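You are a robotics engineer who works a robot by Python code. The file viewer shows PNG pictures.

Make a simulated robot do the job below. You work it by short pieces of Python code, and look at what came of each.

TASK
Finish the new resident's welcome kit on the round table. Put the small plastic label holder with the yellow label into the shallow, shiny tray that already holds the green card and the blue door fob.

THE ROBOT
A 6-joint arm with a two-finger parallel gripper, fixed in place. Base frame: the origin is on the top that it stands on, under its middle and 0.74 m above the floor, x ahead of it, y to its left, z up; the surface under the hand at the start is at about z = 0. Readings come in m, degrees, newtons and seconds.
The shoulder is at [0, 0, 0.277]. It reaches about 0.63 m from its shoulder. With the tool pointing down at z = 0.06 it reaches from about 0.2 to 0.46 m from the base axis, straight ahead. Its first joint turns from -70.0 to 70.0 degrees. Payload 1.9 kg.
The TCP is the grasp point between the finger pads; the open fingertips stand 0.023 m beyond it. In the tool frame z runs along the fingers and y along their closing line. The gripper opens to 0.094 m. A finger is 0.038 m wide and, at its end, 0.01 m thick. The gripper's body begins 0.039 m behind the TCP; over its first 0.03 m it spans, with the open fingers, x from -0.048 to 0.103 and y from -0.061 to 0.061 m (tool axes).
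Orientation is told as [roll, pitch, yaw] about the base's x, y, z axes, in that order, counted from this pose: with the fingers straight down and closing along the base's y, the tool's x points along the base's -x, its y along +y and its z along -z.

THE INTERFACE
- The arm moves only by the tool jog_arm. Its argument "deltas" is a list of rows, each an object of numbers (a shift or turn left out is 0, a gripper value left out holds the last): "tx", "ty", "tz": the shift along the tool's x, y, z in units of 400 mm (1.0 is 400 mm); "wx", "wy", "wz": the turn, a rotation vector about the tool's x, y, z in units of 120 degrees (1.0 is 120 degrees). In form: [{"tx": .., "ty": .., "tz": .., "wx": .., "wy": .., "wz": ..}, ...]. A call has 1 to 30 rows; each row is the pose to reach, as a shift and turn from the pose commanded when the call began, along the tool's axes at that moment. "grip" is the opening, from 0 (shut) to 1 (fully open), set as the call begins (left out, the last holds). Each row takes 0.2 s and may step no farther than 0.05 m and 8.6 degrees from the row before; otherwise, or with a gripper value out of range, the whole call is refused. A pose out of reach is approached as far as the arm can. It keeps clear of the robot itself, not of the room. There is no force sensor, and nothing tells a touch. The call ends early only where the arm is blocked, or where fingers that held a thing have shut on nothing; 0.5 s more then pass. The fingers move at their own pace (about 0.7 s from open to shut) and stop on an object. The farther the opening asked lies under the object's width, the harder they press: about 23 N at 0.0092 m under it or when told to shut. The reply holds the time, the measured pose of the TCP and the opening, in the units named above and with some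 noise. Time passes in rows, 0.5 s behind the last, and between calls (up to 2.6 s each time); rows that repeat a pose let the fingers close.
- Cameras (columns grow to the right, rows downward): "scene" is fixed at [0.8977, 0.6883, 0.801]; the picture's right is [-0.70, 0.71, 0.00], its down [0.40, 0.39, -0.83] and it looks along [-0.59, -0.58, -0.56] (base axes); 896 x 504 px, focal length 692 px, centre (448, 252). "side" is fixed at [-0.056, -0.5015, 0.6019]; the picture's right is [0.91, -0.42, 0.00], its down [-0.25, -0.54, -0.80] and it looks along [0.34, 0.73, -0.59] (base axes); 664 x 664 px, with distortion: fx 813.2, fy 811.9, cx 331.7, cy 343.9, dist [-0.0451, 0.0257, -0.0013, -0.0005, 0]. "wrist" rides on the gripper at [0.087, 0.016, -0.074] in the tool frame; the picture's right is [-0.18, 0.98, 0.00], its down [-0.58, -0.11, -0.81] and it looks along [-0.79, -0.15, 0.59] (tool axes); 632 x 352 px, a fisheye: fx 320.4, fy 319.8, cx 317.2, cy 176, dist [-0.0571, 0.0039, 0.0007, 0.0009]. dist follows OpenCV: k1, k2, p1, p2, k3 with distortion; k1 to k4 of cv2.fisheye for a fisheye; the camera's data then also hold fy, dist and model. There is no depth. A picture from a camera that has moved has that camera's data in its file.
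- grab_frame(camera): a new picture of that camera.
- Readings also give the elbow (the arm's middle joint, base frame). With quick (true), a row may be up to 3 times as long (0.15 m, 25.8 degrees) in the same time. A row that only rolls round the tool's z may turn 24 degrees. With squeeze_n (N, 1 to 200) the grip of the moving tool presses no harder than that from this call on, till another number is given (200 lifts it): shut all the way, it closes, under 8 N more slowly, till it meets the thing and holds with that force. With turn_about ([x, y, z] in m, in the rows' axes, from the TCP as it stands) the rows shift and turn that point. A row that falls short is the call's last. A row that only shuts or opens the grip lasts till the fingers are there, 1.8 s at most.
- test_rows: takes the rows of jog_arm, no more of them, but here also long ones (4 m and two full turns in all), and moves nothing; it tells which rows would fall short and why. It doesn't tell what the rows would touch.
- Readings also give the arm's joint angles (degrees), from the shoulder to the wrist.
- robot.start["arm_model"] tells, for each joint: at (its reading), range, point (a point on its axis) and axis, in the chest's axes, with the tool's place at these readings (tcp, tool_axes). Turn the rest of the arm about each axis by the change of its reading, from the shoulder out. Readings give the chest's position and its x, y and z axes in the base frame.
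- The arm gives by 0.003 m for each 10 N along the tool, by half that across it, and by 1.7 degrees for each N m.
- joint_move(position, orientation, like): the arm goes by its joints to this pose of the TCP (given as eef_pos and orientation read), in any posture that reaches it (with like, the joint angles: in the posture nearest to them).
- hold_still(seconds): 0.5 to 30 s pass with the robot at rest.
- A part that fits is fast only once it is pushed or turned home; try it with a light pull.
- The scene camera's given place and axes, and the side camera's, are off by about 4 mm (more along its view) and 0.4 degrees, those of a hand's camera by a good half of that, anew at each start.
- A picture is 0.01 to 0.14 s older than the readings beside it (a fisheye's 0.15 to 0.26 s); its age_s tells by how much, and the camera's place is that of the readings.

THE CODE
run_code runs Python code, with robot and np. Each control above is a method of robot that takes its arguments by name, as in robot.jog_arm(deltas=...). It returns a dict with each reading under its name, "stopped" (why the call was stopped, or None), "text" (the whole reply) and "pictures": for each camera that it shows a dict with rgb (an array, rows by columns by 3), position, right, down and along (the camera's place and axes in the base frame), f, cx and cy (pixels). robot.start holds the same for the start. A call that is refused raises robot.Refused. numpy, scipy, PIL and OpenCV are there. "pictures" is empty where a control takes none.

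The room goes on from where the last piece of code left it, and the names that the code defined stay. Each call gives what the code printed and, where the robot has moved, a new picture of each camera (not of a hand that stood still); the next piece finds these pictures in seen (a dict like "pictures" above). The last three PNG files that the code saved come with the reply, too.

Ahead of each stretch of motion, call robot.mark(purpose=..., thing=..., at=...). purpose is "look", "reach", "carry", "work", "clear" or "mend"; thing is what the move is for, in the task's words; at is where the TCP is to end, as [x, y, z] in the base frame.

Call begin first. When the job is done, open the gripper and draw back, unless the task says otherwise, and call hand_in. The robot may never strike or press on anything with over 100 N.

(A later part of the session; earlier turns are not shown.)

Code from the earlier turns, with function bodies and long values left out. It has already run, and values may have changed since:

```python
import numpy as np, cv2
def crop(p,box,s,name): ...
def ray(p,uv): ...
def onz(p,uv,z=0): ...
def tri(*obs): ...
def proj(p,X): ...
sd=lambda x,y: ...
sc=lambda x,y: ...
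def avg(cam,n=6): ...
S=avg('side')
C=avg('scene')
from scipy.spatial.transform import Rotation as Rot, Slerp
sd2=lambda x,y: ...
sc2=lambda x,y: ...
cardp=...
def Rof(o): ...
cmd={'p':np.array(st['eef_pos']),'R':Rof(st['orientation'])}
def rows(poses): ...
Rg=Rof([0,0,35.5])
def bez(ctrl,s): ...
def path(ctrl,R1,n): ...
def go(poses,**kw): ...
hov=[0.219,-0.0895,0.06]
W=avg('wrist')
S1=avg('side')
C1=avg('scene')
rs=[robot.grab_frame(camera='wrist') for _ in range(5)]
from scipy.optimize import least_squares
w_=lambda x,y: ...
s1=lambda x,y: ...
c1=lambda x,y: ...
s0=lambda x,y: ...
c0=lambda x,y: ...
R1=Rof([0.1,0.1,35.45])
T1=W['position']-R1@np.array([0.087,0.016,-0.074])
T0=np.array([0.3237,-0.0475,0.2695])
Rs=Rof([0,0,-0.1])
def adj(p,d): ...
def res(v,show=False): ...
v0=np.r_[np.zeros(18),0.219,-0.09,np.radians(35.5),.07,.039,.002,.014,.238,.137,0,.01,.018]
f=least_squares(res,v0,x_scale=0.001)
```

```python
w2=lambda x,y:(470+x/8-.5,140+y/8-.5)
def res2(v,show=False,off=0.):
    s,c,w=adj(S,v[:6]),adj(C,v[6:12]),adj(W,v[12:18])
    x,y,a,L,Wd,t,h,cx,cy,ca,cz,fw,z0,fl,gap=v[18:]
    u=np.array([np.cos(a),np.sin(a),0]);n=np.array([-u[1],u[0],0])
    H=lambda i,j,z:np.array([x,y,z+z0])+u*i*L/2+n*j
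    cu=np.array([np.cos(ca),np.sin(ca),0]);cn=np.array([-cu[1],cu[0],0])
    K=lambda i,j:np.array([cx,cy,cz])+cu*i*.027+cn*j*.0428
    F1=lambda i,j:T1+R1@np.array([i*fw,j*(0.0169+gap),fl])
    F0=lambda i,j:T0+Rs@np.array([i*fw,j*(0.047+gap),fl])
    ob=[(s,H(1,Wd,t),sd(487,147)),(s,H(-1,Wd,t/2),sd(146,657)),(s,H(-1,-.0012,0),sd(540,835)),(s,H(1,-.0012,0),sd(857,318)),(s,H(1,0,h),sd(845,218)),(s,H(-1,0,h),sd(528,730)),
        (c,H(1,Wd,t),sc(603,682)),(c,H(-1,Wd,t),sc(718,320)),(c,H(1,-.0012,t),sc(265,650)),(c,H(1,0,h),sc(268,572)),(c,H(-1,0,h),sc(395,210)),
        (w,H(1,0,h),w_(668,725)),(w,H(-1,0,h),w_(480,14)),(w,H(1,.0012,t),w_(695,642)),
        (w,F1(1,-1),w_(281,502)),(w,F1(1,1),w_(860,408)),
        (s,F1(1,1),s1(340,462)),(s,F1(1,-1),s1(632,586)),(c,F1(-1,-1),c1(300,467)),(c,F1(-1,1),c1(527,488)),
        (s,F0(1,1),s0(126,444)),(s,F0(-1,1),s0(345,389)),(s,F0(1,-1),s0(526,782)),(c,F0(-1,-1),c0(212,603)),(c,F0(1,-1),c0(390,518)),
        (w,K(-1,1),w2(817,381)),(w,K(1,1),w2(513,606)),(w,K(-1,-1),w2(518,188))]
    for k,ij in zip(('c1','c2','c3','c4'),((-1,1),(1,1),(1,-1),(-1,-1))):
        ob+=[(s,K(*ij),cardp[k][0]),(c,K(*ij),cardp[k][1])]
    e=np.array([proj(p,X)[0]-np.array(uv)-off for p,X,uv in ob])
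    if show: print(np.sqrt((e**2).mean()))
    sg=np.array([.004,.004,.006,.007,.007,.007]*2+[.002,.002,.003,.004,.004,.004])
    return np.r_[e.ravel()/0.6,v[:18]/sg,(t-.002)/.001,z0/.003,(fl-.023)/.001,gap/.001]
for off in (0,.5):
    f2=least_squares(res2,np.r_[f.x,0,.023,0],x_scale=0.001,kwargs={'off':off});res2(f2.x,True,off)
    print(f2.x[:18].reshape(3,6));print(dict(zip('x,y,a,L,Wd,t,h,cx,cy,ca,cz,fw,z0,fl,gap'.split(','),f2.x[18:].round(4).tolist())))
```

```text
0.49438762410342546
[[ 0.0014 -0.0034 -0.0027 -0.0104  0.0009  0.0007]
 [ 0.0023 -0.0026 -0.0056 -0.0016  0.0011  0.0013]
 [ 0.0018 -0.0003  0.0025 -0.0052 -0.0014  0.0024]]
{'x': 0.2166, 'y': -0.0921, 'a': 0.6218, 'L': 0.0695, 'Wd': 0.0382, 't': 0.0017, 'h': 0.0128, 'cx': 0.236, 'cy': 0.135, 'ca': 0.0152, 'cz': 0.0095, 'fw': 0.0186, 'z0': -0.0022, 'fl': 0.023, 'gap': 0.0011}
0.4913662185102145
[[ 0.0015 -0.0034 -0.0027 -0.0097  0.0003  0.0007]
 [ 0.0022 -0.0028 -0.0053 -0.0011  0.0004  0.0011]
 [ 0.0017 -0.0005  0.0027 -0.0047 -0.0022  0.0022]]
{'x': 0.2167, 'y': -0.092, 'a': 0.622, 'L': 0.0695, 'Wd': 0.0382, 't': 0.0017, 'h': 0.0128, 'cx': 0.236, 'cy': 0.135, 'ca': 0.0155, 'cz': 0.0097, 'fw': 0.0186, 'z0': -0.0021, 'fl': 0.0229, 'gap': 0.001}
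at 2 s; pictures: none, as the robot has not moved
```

```python
cmd['p']=T1.copy()
G=[0.2167,-0.092,0.0262]
robot.mark(purpose='reach',thing='small plastic label holder with the yellow label',at=G)
r2=go(path([[G[0],G[1],0.042],G],Rg,4))
W2=avg('wrist',3);S2=avg('side',3);C2=avg('scene',3)
print(W2['position']-R1@np.array([0.087,0.016,-0.074]))
crop(W2,(210,20,420,190),5,'a.png');crop(S2,(340,480,460,600),8,'b.png');crop(C2,(370,250,450,330),12,'c.png')
```

```text
time: 3.7
eef_pos: [0.2184, -0.0946, 0.0268]
orientation: [0.2, -0.1, 35.1]
width: 0.0337
joint angles: [23.4, 57.0, 0.0, 127.2, 0.6, -4.7, -56.9]
elbow: [0.2101, -0.0903, 0.3931]
joints allow a turn about the tool's z of: [240.0, -120.0]
chest position: [0.0005, 0.0005, 0.2768]
chest axes: [[1.0, 0.0, 0.0], [0.0, 1.0, 0.0], [0.0, 0.0, 1.0]] None
[ 0.2193 -0.093   0.0261]
at 4 s; pictures: scene, wrist, side, a.png, b.png, c.png
```

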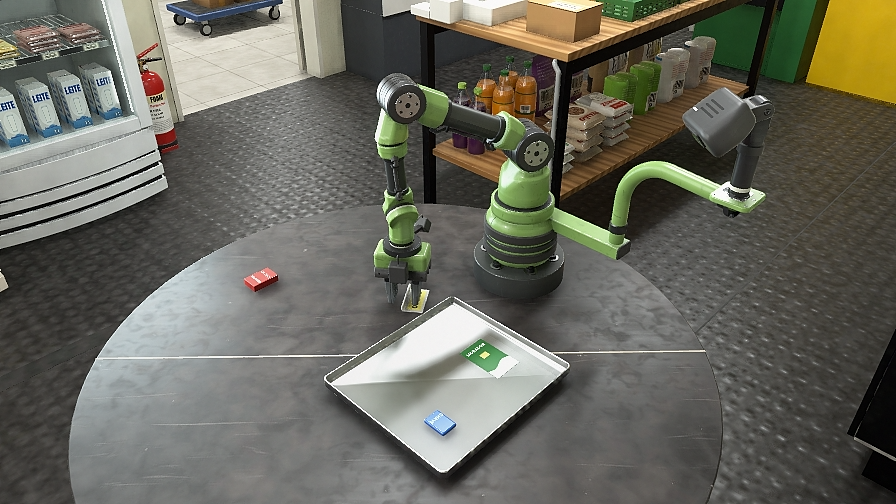

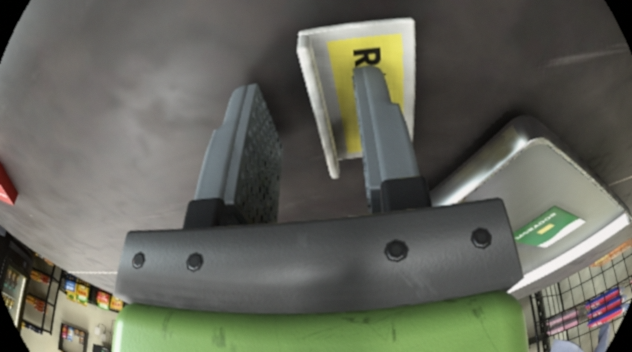

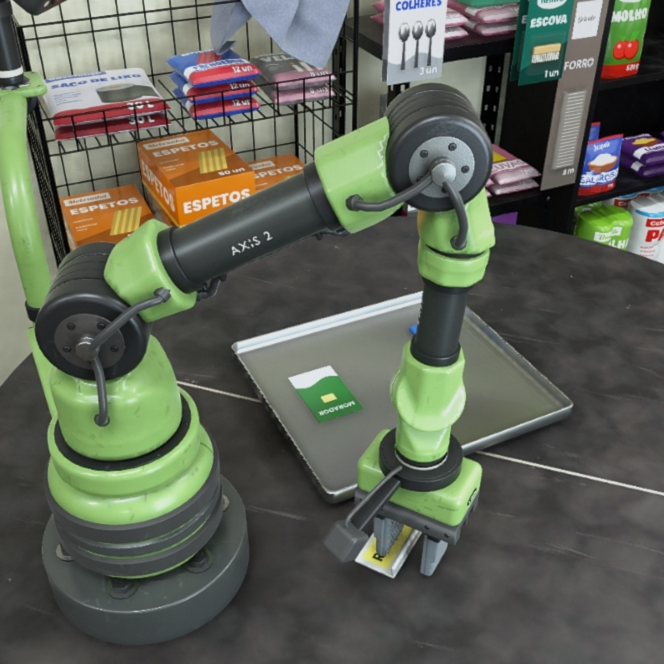

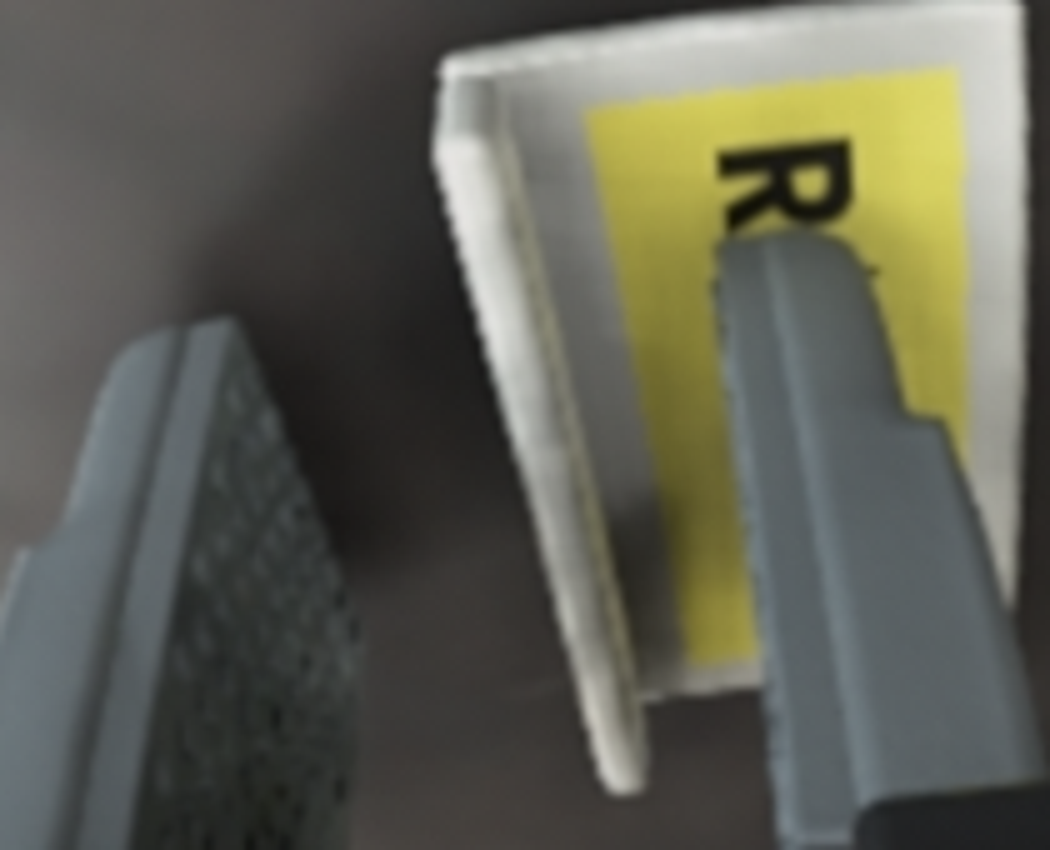

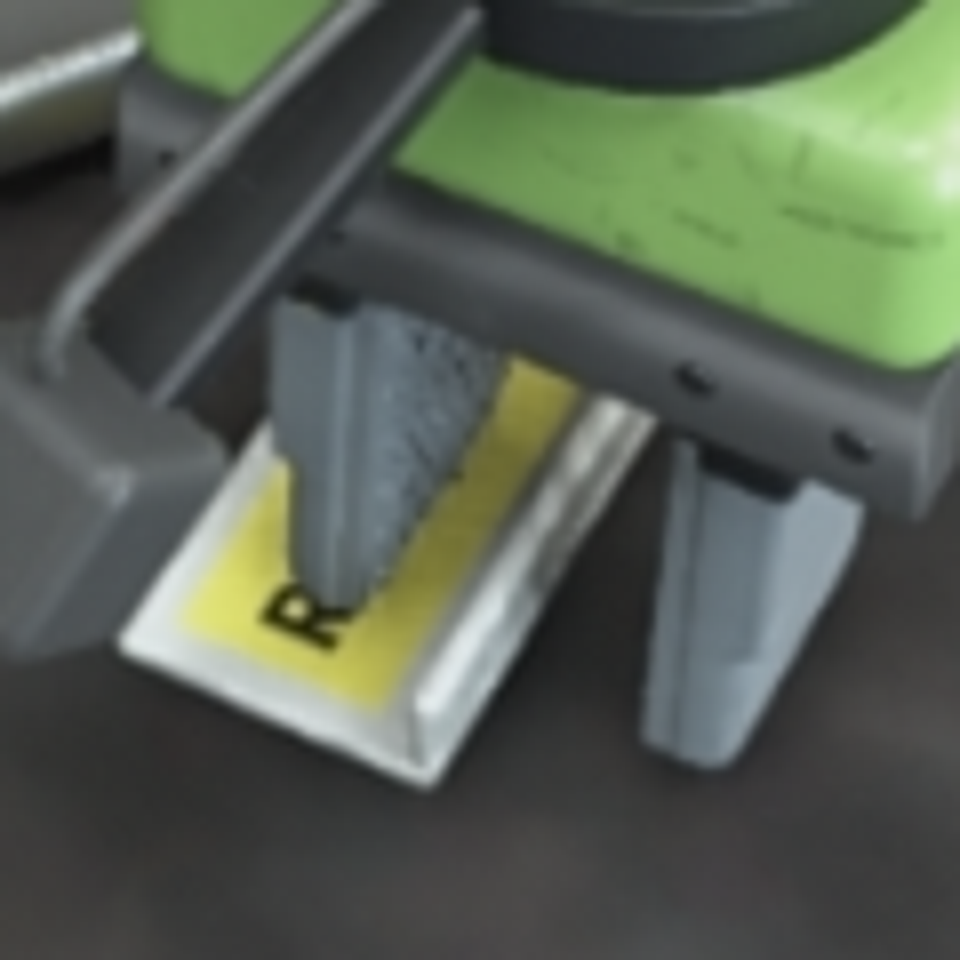

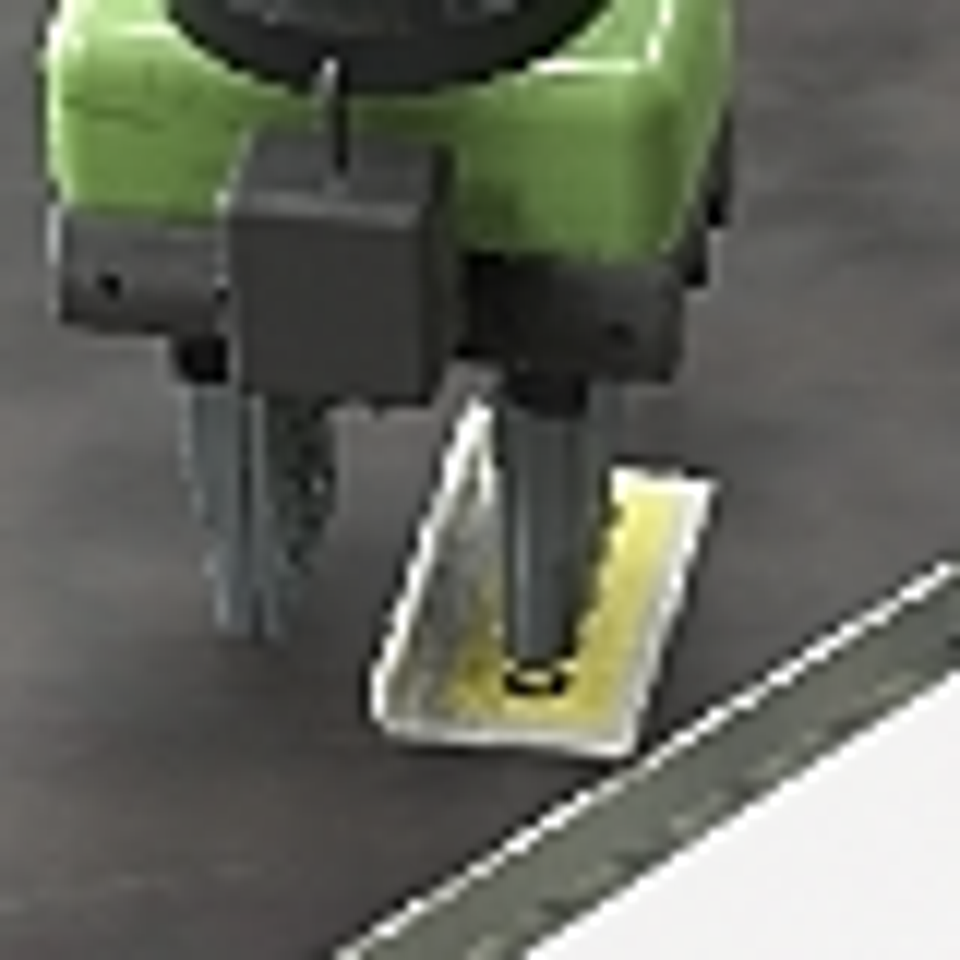

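```python
w3=lambda x,y:(210+x/5-.5,20+y/5-.5)
dW=f2.x[12:18];dS=f2.x[:6];dC=f2.x[6:12]
print(tri((adj(W,dW),w_(668,725)),(adj(W2,dW),w3(622,795))),tri((adj(W,dW),w_(480,14)),(adj(W2,dW),w3(465,135))),tri((adj(W,dW),w_(740,601)),(adj(W2,dW),w3(690,666))))
cmd['p']=np.array([0.2185,-0.0933,0.0263])
r3=go([(cmd['p'],Rg)],grip=0,squeeze_n=15)
W3=avg('wrist',3);S3=avg('side',3)
crop(W3,(210,20,420,190),5,'a.png');crop(S3,(340,480,460,600),8,'b.png')
```

```text
(array([ 0.2342, -0.0778,  0.0225]), [0.0, 0.0]) (array([ 0.1829, -0.1135,  0.0227]), [0.0005, 0.0005]) (array([ 0.2275, -0.0744,  0.0126]), [0.0001, 0.0001])
time: 4.9
eef_pos: [0.2183, -0.0945, 0.0268]
orientation: [0.2, 0.0, 35.1]
width: 0.0032
joint angles: [23.4, 57.0, 0.0, 127.2, 0.5, -4.7, -56.8]
elbow: [0.2101, -0.0903, 0.3931]
joints allow a turn about the tool's z of: [240.0, -120.0]
chest position: [0.0005, 0.0005, 0.2768]
chest axes: [[1.0, 0.0, 0.0], [0.0, 1.0, 0.0], [0.0, 0.0, 1.0]] None
at 5 s; pictures: scene, wrist, side, a.png, b.png
```

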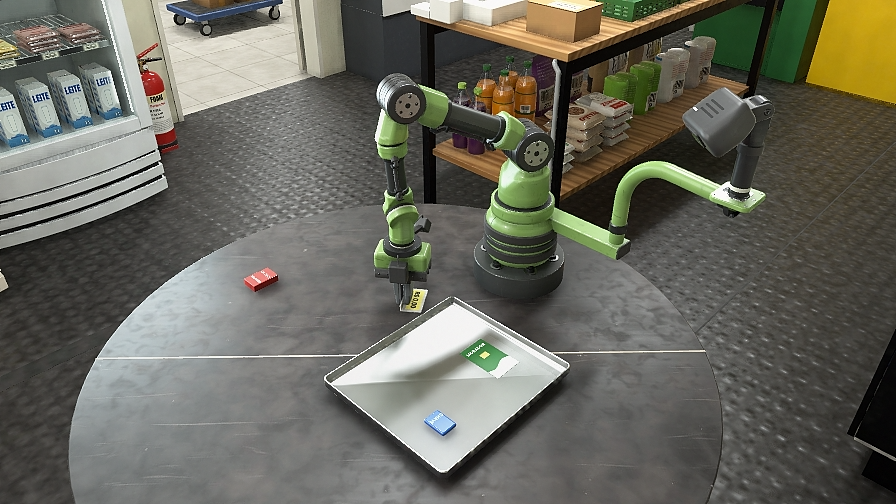

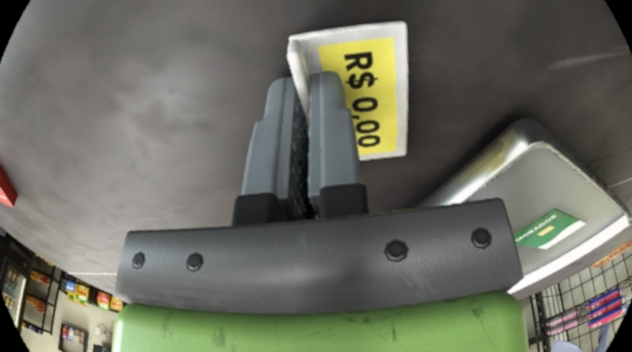

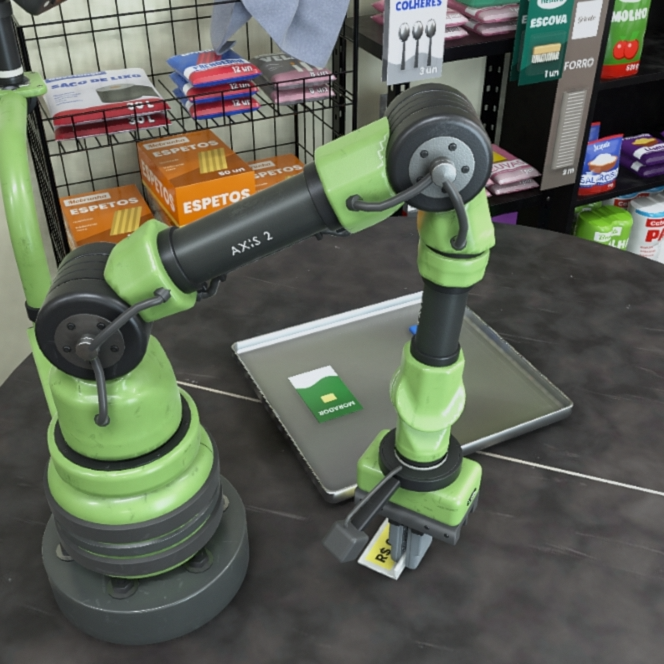

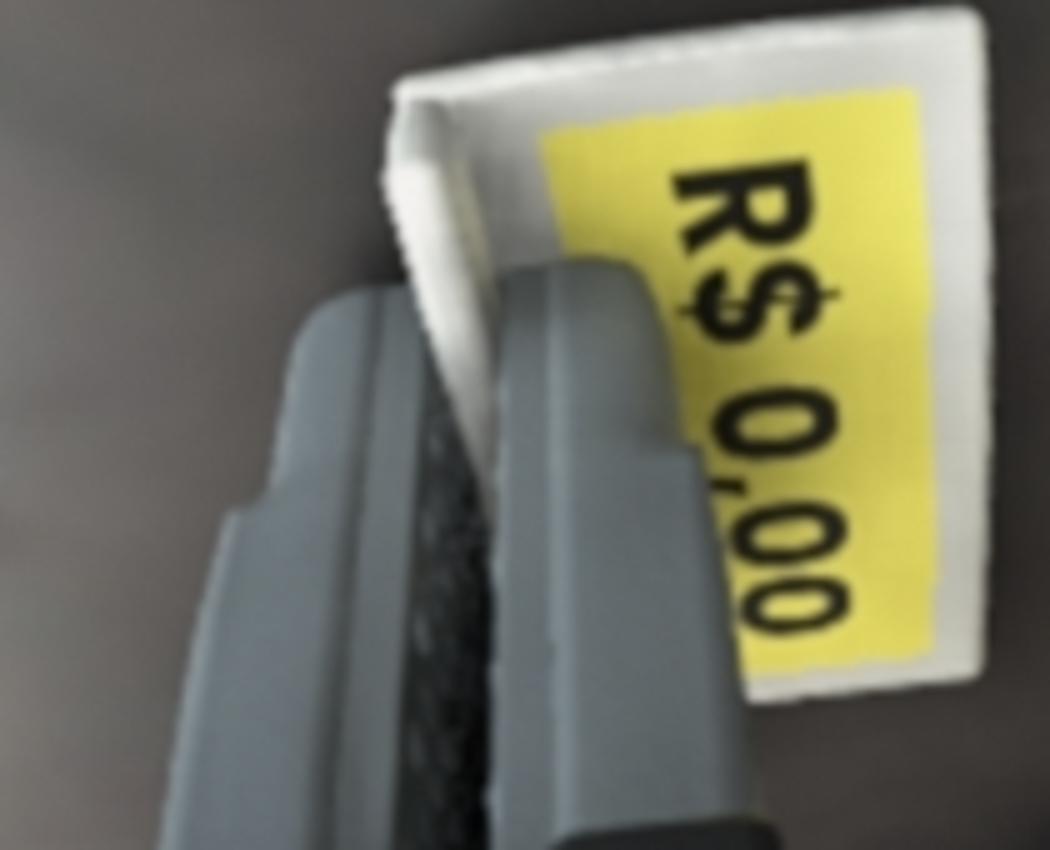

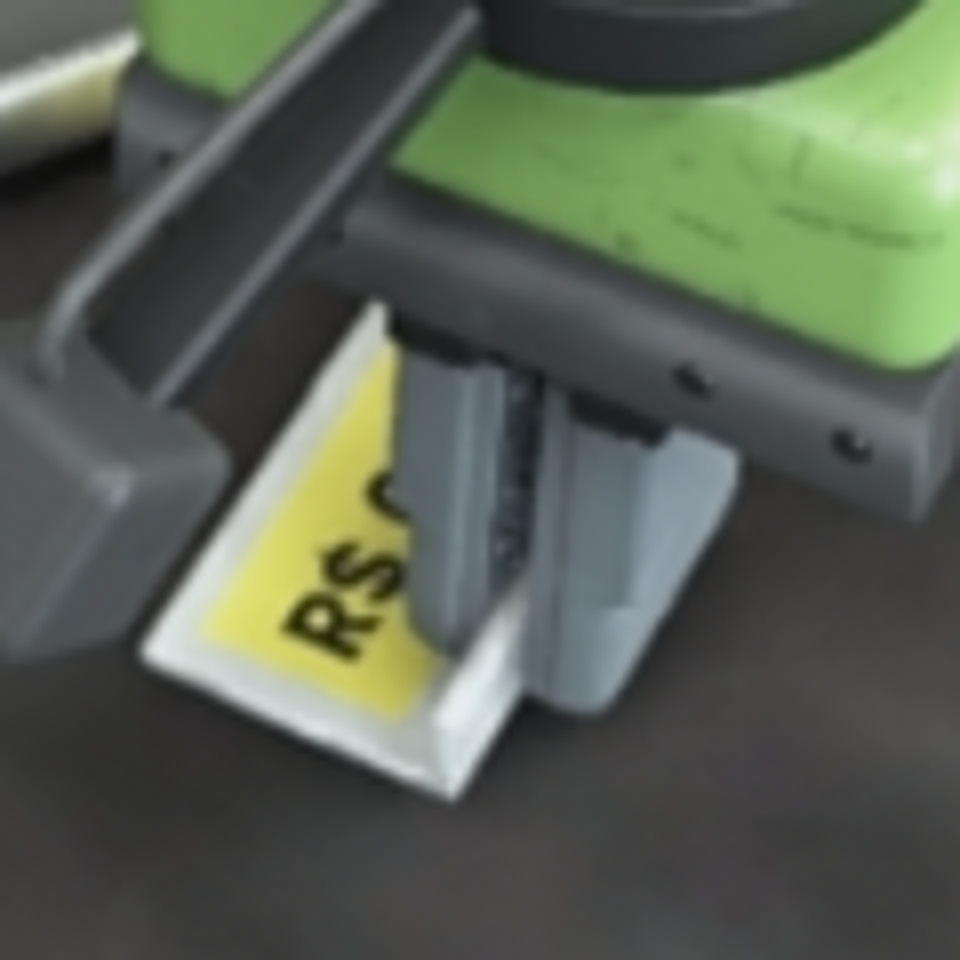

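```python
Sa,Ca=adj(S,dS),adj(C,dC)
crop(S,(400,310,460,360),16,'a.png');crop(C,(415,400,465,445),20,'b.png');crop(S,(290,380,590,520),4,'c.png')
for k,(a,b) in {'f1':(sd2(836,168),sc2(415,890)),'f2':(sd2(952,127),sc2(297,982)),'f3':(sd2(1057,228),sc2(124,855)),'f4':(sd2(938,268),sc2(245,762)),'t1':((331,494),(453,297)),'t2':((573,404),(325,378)),'t3':((443,287),(443,472)),'t4':((232,345),(570,365))}.items():
    print(k,tri((Sa,a),(Ca,b)))
PL=np.array([0.345,0.06,0.047])
p0=cmd['p']
carry=path([p0+[0,0,0.075],p0+[0.0,0.0,0.085],[0.33,0.04,0.11],PL+[0,0,0.05],PL],Rg,12)
for p,_ in carry: print(p)
print(np.linalg.norm(np.diff([p0]+[p for p,_ in carry],axis=0),axis=1))
print(robot.test_rows(deltas=rows(carry))['text'])
```

```text
f1 (array([0.3811, 0.1985, 0.0149]), [0.001, 0.001])
f2 (array([0.4095, 0.1993, 0.0162]), [0.0011, 0.0011])
f3 (array([0.4106, 0.1595, 0.0163]), [0.001, 0.001])
f4 (array([0.3818, 0.1587, 0.0159]), [0.0008, 0.0008])
t1 (array([ 0.1716, -0.0147,  0.0213]), [0.0016, 0.0016])
t2 (array([ 0.4657, -0.0112,  0.0231]), [0.0005, 0.0005])
t3 (array([0.4614, 0.2511, 0.0221]), [0.0004, 0.0004])
t4 (array([0.1665, 0.2488, 0.0224]), [0.0001, 0.0001])
[ 0.2185 -0.0933  0.0334]
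[ 0.2189 -0.0928  0.0507]
[ 0.2219 -0.0893  0.0709]
[ 0.2314 -0.0778  0.088 ]
[ 0.2504 -0.055   0.0988]
[ 0.2771 -0.0229  0.1024]
[0.3048 0.0106 0.0994]
[0.3265 0.0371 0.0908]
[0.339  0.0525 0.0779]
[0.3439 0.0586 0.0636]
[0.3449 0.0599 0.0518]
[0.345 0.06  0.047]
[0.0071 0.0173 0.0207 0.0227 0.0316 0.0418 0.0436 0.0354 0.0236 0.0163
 0.0119 0.0048]
every row is in reach
at 5 s; pictures: scene, wrist, side, a.png, b.png, c.png
```

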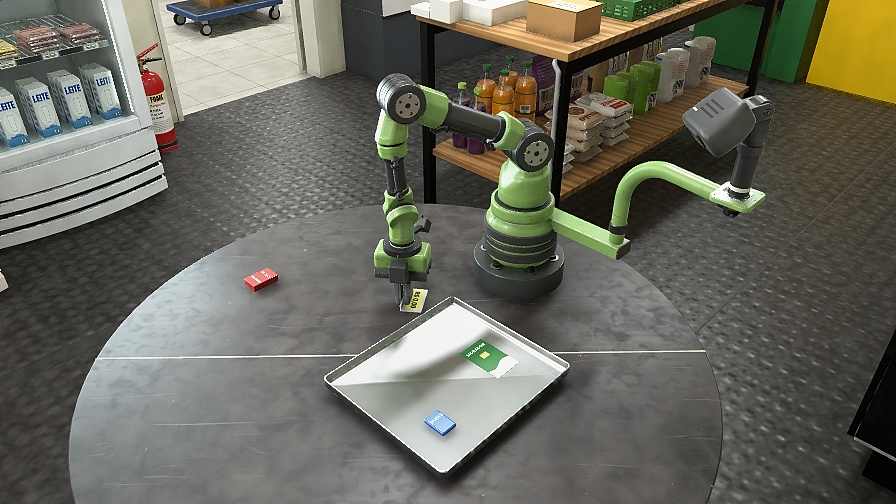

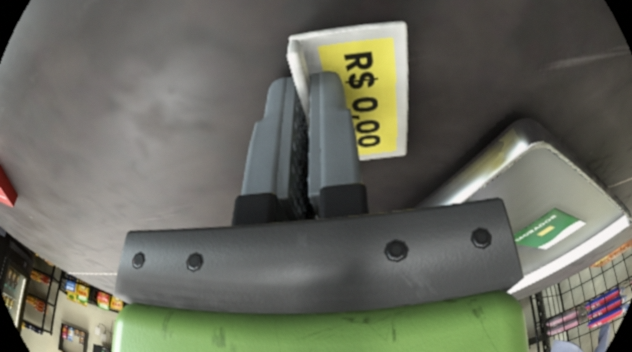

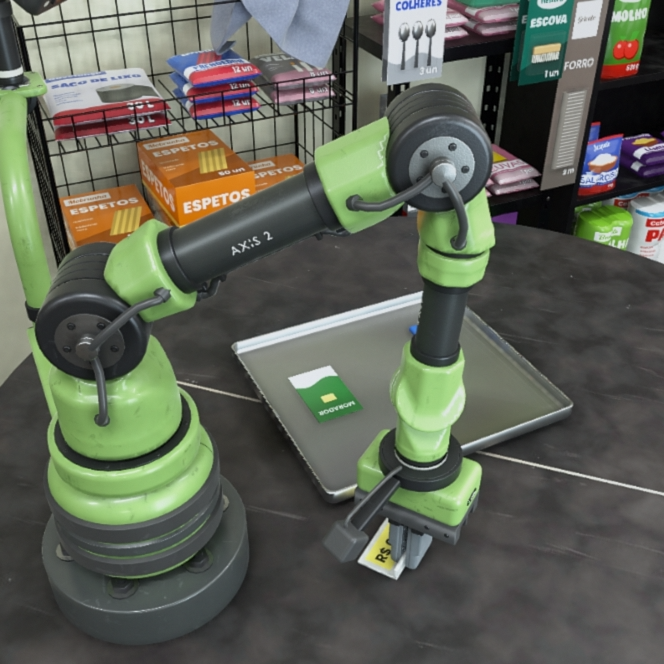

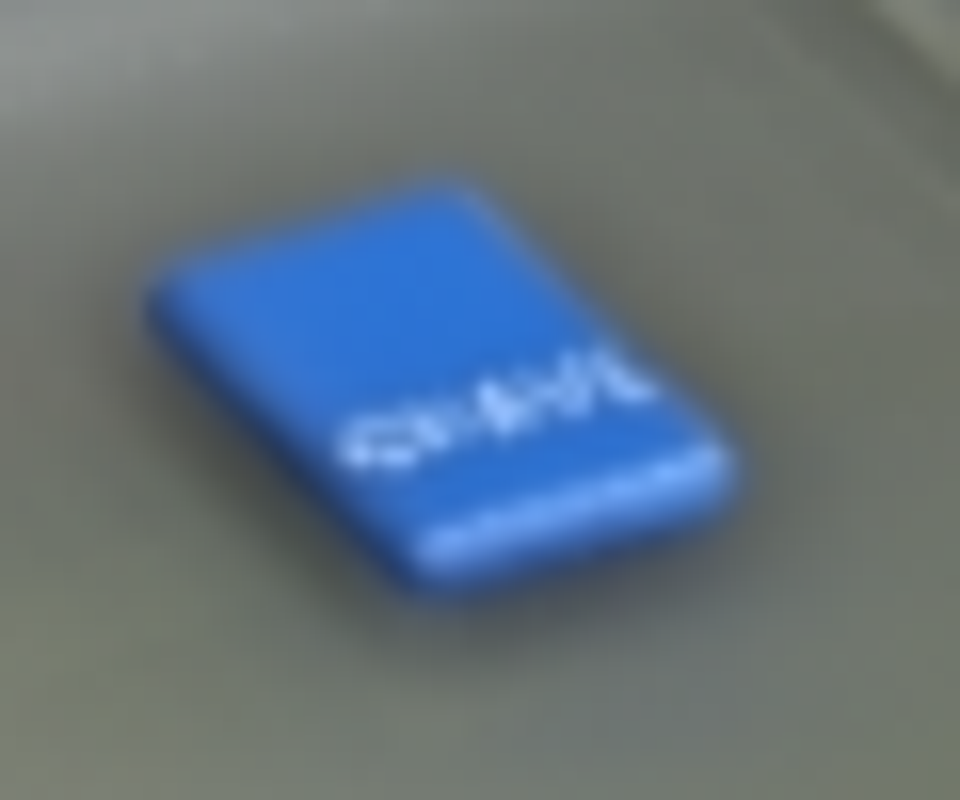

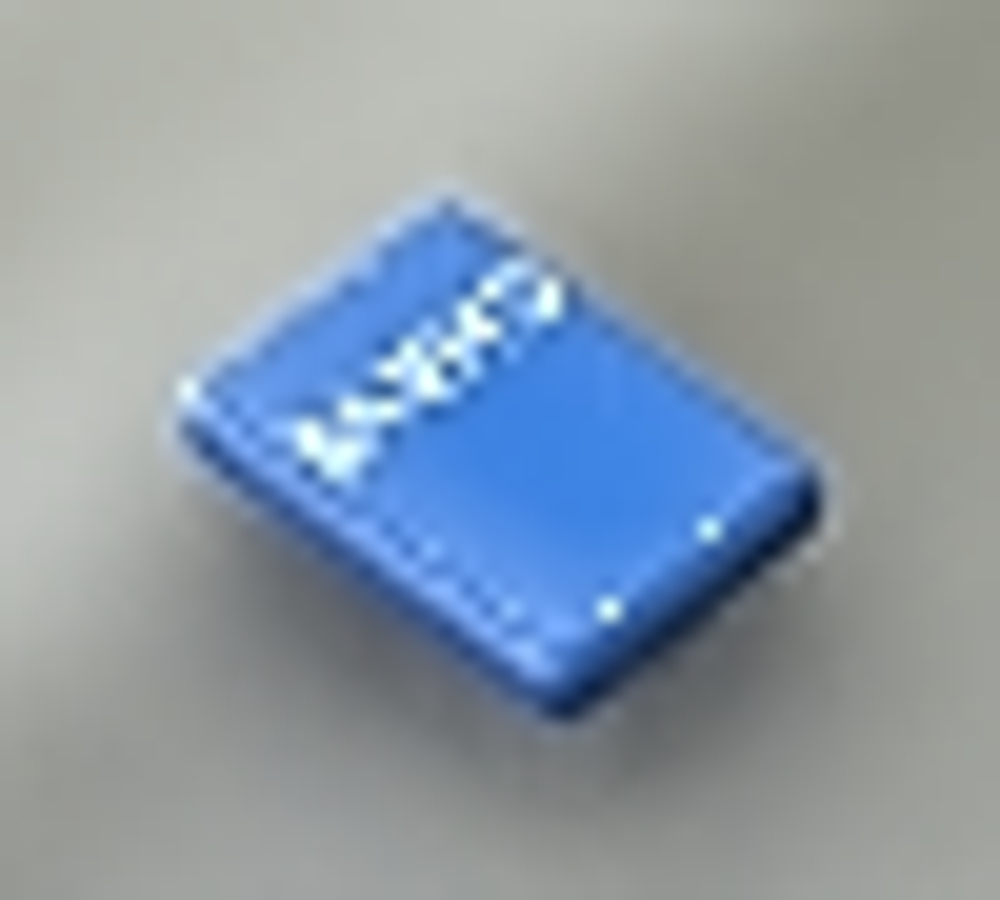

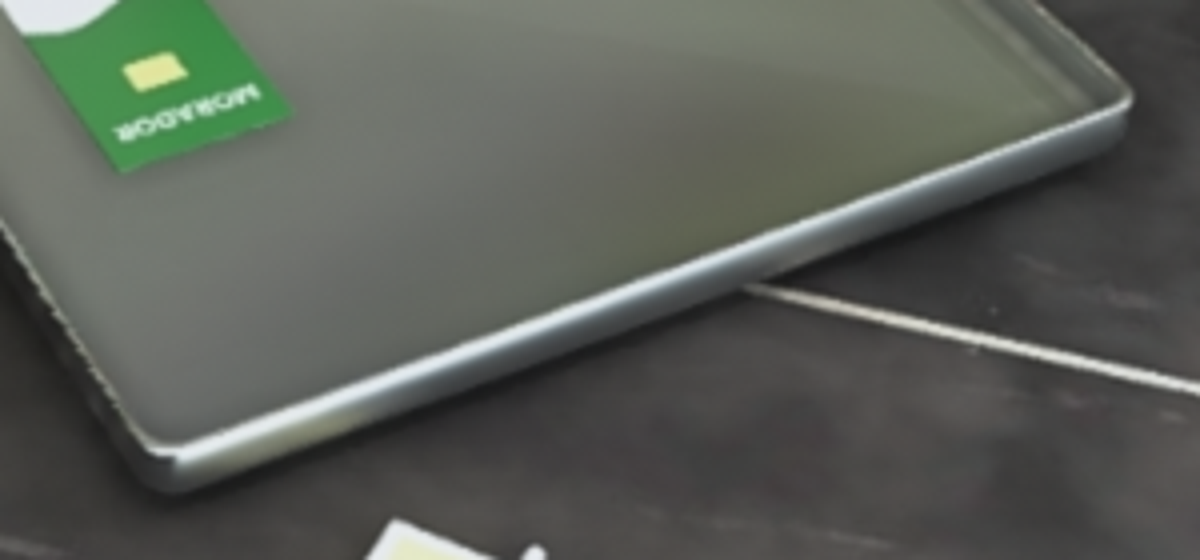

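```python
PL=np.array([0.345,0.06,0.037])
carry=path([p0+[0,0,0.075],p0+[0.0,0.0,0.085],[0.335,0.048,0.115],PL+[0,0,0.03],PL],Rg,14)
robot.mark(purpose='carry',thing='small plastic label holder with the yellow label',at=PL.tolist())
r4=go(carry)
W4=avg('wrist',3);S4=avg('side',3);C4=avg('scene',3)
crop(W4,(210,20,420,190),5,'a.png');crop(S4,(380,350,500,470),8,'b.png');crop(C4,(360,320,450,410),11,'c.png')
```

```text
time: 8.1
eef_pos: [0.3452, 0.0634, 0.039]
orientation: [0.2, 0.0, 35.1]
width: 0.0032
joint angles: [-10.1, 62.3, 0.0, 91.3, -7.5, 30.8, -33.3]
elbow: [0.2367, 0.0431, 0.3712]
joints allow a turn about the tool's z of: [200.0, -140.0]
chest position: [0.0005, 0.0005, 0.2768]
chest axes: [[1.0, 0.0, 0.0], [0.0, 1.0, 0.0], [0.0, 0.0, 1.0]] None
at 8 s; pictures: scene, wrist, side, a.png, b.png, c.png
```

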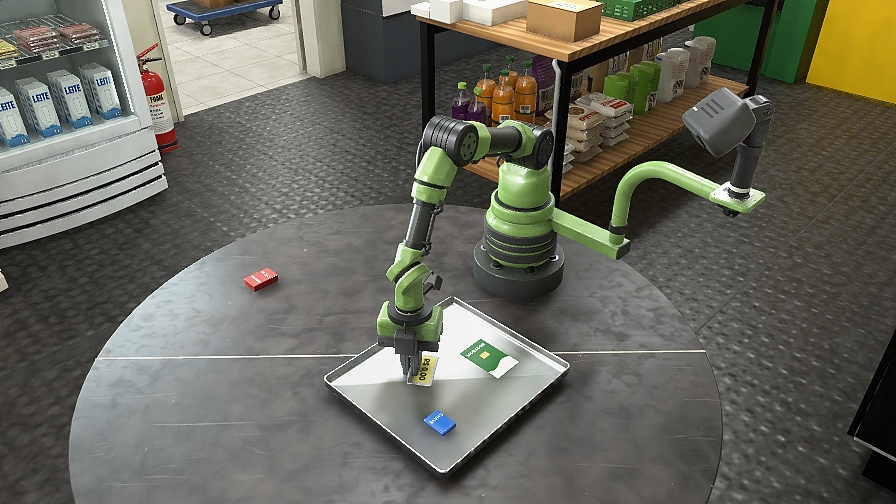

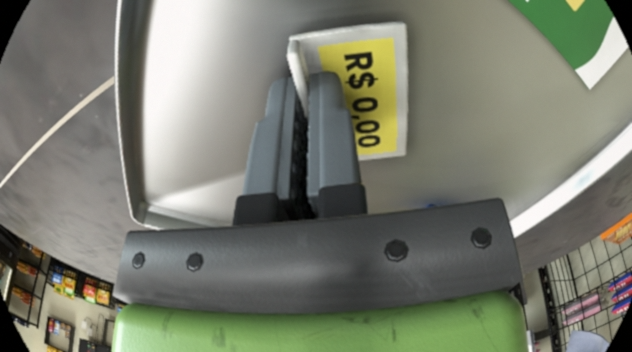

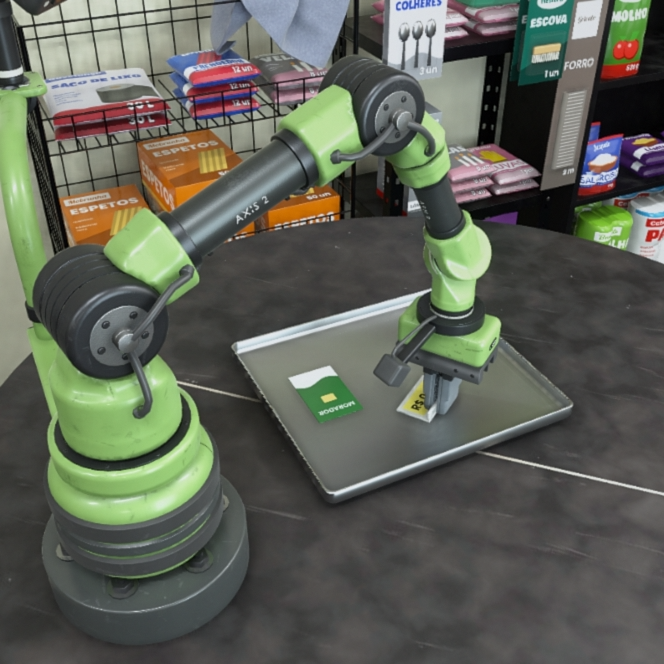

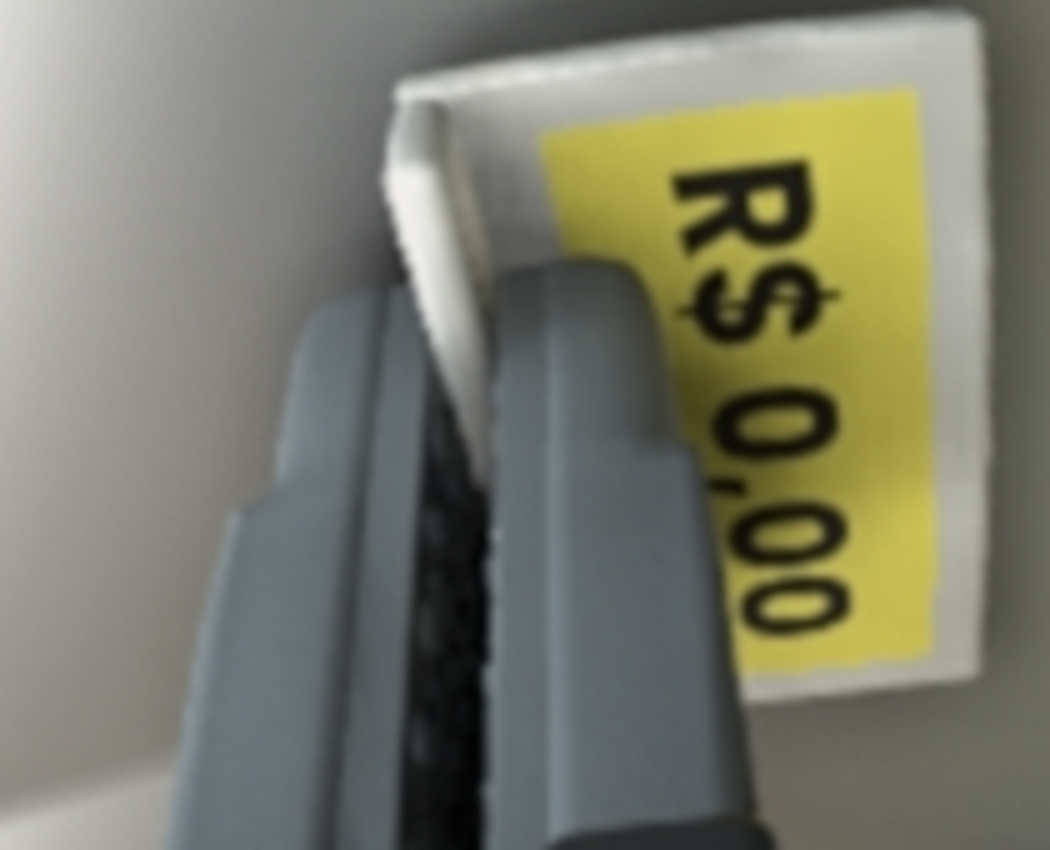

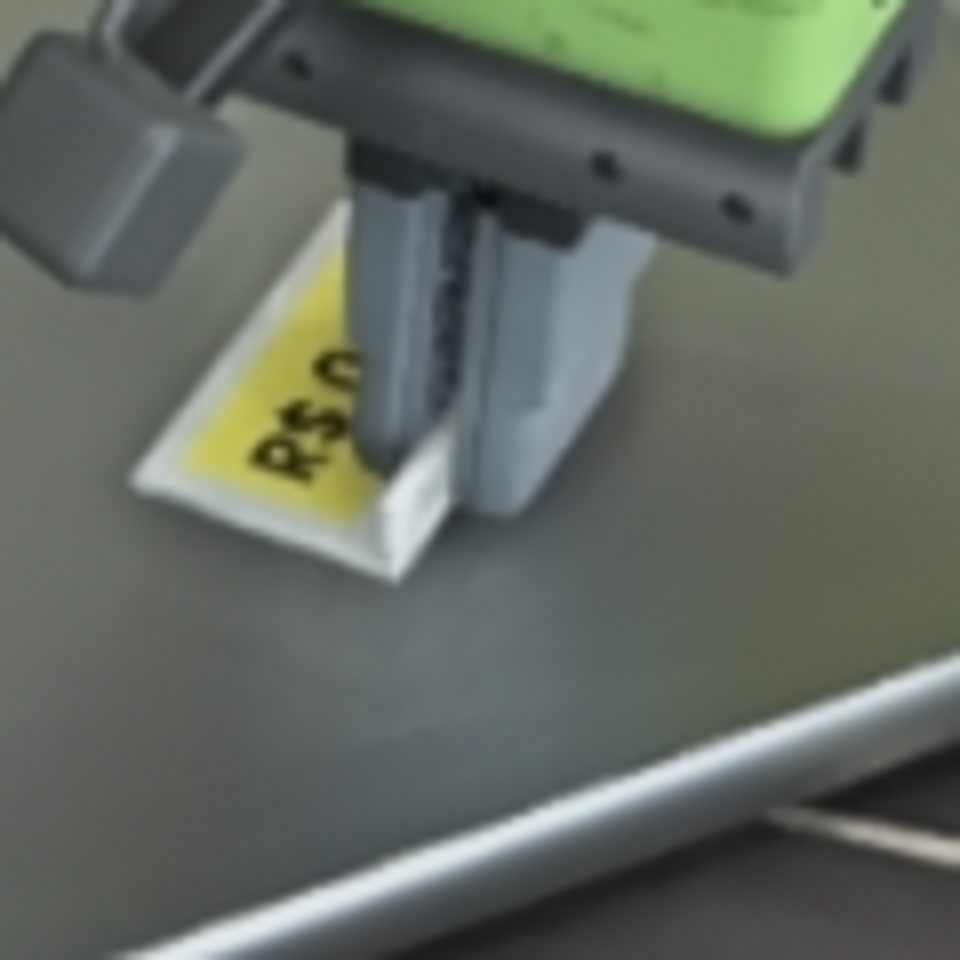

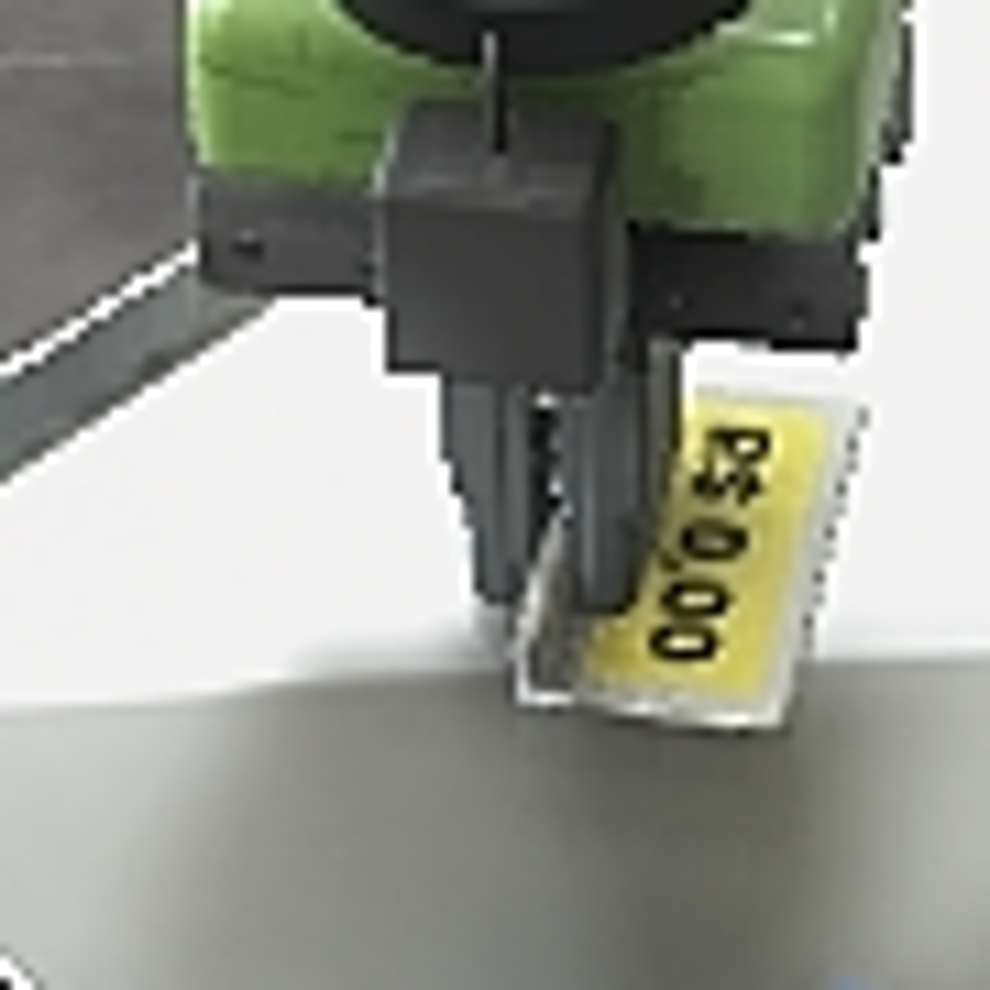

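```python
s4=lambda x,y:(380+x/8-.5,350+y/8-.5)
c4=lambda x,y:(360+x/11-.5,320+y/11-.5)
print('now',tri((Sa,s4(132,482)),(Ca,c4(868,400))),tri((Sa,s4(180,468)),(Ca,c4(828,412))),tri((Sa,s4(284,458)),(Ca,c4(738,445))))
print('table',tri((Sa,s1(116,718)),(Ca,c1(718,480))),tri((Sa,s1(178,707)),(Ca,c1(680,495))),tri((Sa,s1(303,695)),(Ca,c1(594,515))))
print(W4['position']-W3['position'])
print('card',tri((Sa,cardp['chip'][0]),(Ca,cardp['chip'][1])))
```

```text
now (array([0.2937, 0.073 , 0.0123]), [0.0005, 0.0005]) (array([0.3005, 0.0715, 0.0134]), [0.0007, 0.0007]) (array([0.3148, 0.0671, 0.0133]), [0.001, 0.001])
table (array([ 0.1659, -0.081 ,  0.0009]), [0.0004, 0.0004]) (array([ 0.173 , -0.0826,  0.0009]), [0.0003, 0.0003]) (array([ 0.1867, -0.0878,  0.0016]), [0.0005, 0.0005])
[0.1271 0.1566 0.0125]
card (array([0.236 , 0.1245, 0.011 ]), [0.0009, 0.0009])
at 8 s; pictures: none, as the robot has not moved
```

```python
UP=np.array([0.335,0.045,0.19])
robot.mark(purpose='clear',thing='small plastic label holder with the yellow label',at=UP.tolist())
r5=go([(PL-[0,0,0.001],Rg)],grip=0.4)
if r5['width']>0.015:
    r6=go(path([PL+[0,0,0.08],UP],Rg,7),grip=1.0)
S5=avg('side',3);C5=avg('scene',3)
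crop(S5,(220,270,590,520),3,'a.png');crop(C5,(310,280,590,485),4,'b.png')
```

```text
time: 8.8
eef_pos: [0.3464, 0.061, 0.0383]
orientation: [0.3, -0.2, 35.2]
width: 0.0371
joint angles: [-9.9, 62.4, 0.0, 91.0, -7.1, 30.9, -33.9]
elbow: [0.2356, 0.0407, 0.3758]
joints allow a turn about the tool's z of: [200.0, -140.0]
chest position: [0.0005, 0.0005, 0.2768]
chest axes: [[1.0, 0.0, 0.0001], [0.0, 1.0, 0.0], [-0.0001, 0.0, 1.0]] None
time: 10.7
eef_pos: [0.3354, 0.0447, 0.1879]
orientation: [-0.1, -0.2, 35.2]
width: 0.094
joint angles: [-7.5, 35.6, 0.0, 96.0, -14.8, 56.3, -42.9]
elbow: [0.1679, 0.0233, 0.4716]
joints allow a turn about the tool's z of: [210.0, -130.0]
chest position: [0.0005, 0.0005, 0.2768]
chest axes: [[1.0, 0.0, 0.0], [0.0, 1.0, 0.0], [0.0, 0.0, 1.0]] None
at 11 s; pictures: scene, wrist, side, a.png, b.png
```

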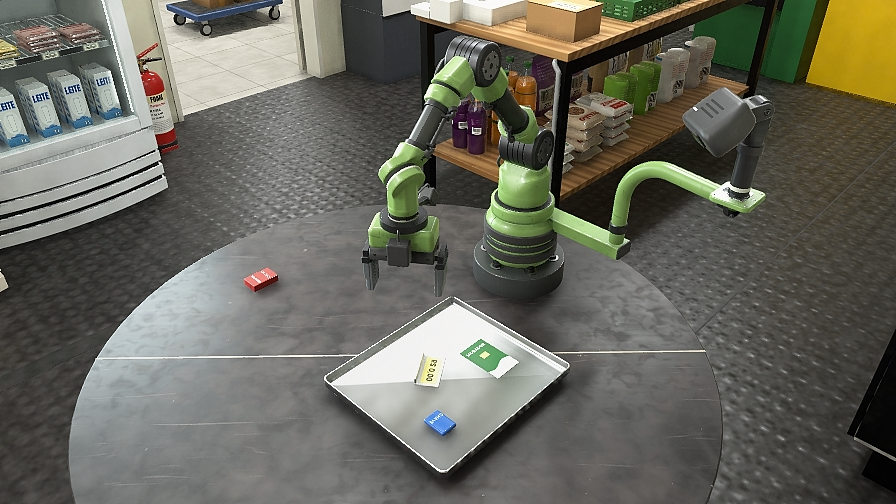

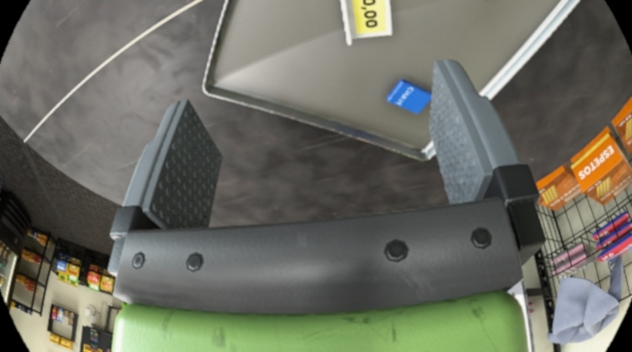

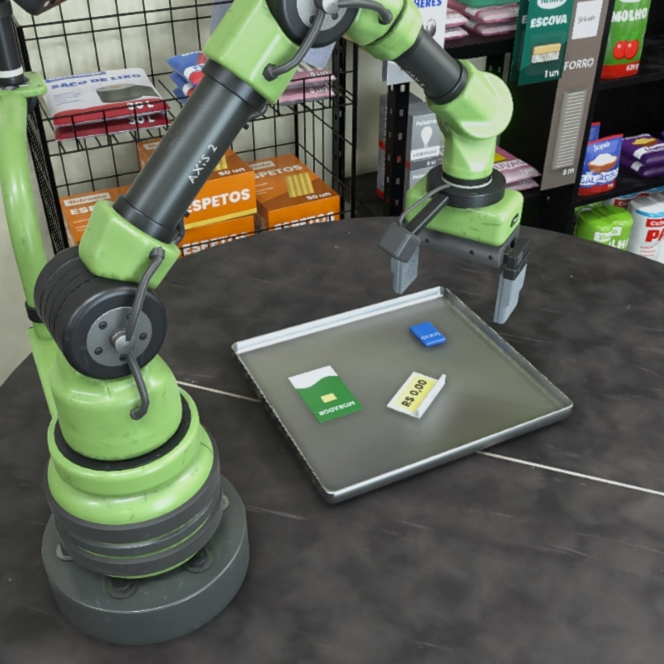

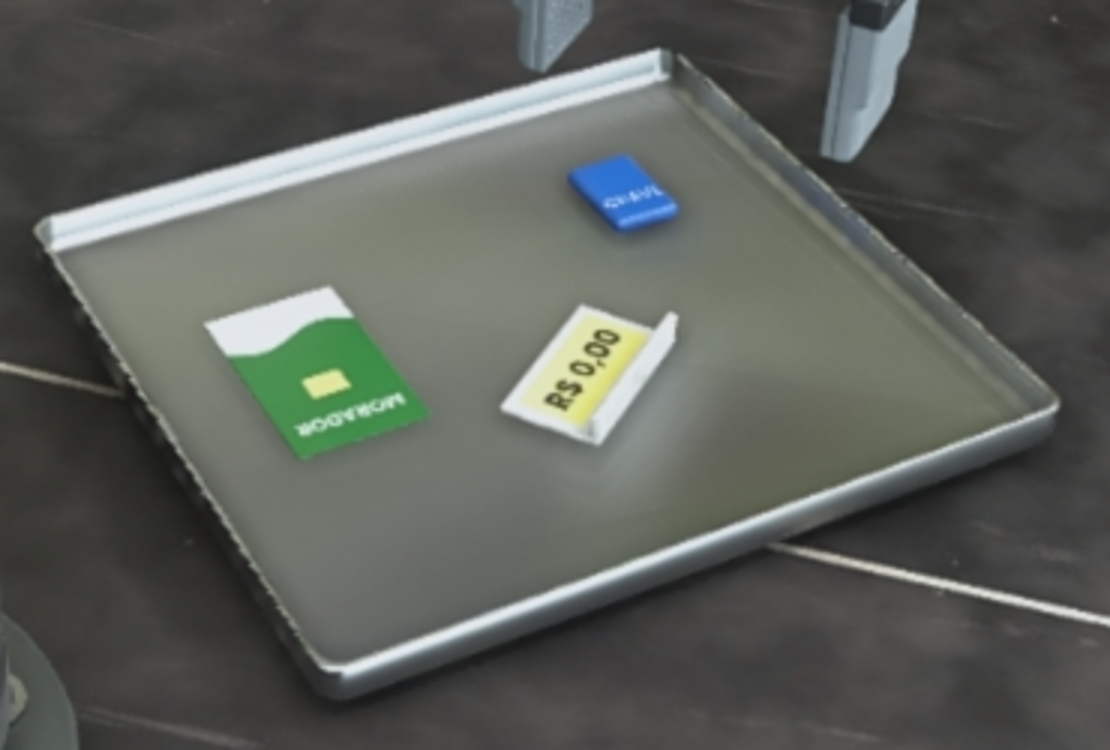

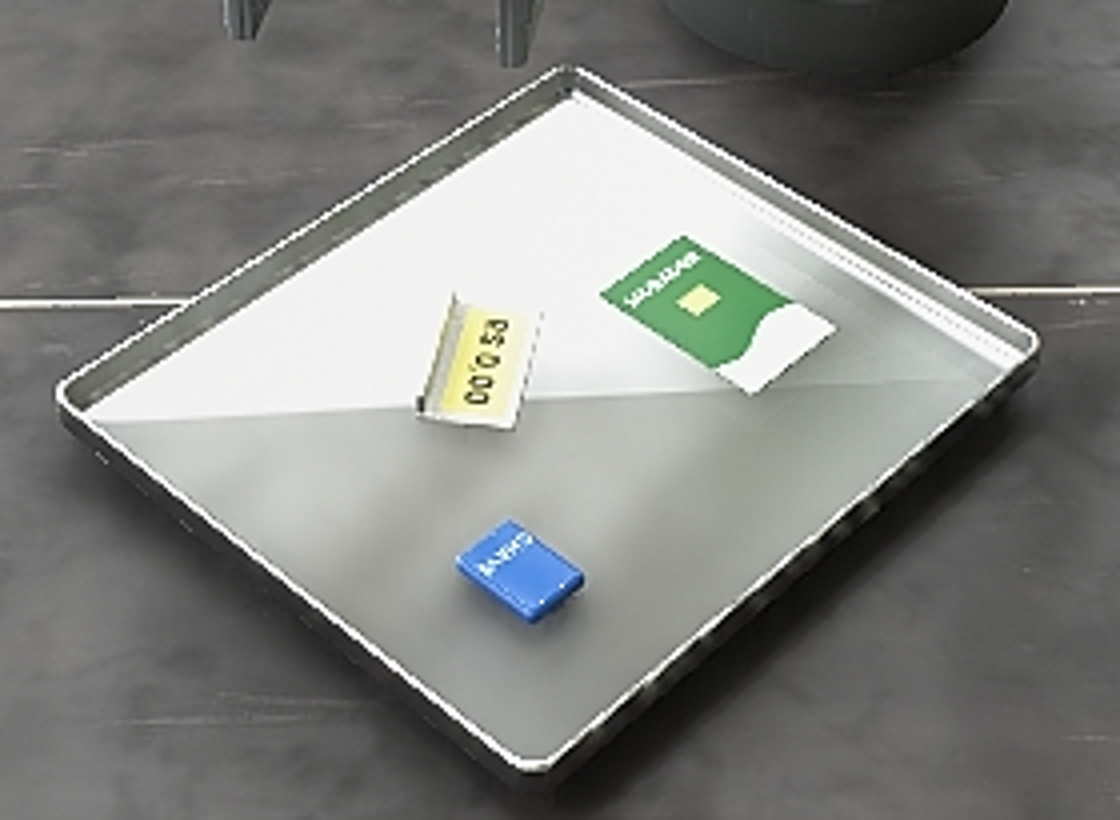

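Request:
hand_in()

```text
Handed in.
```

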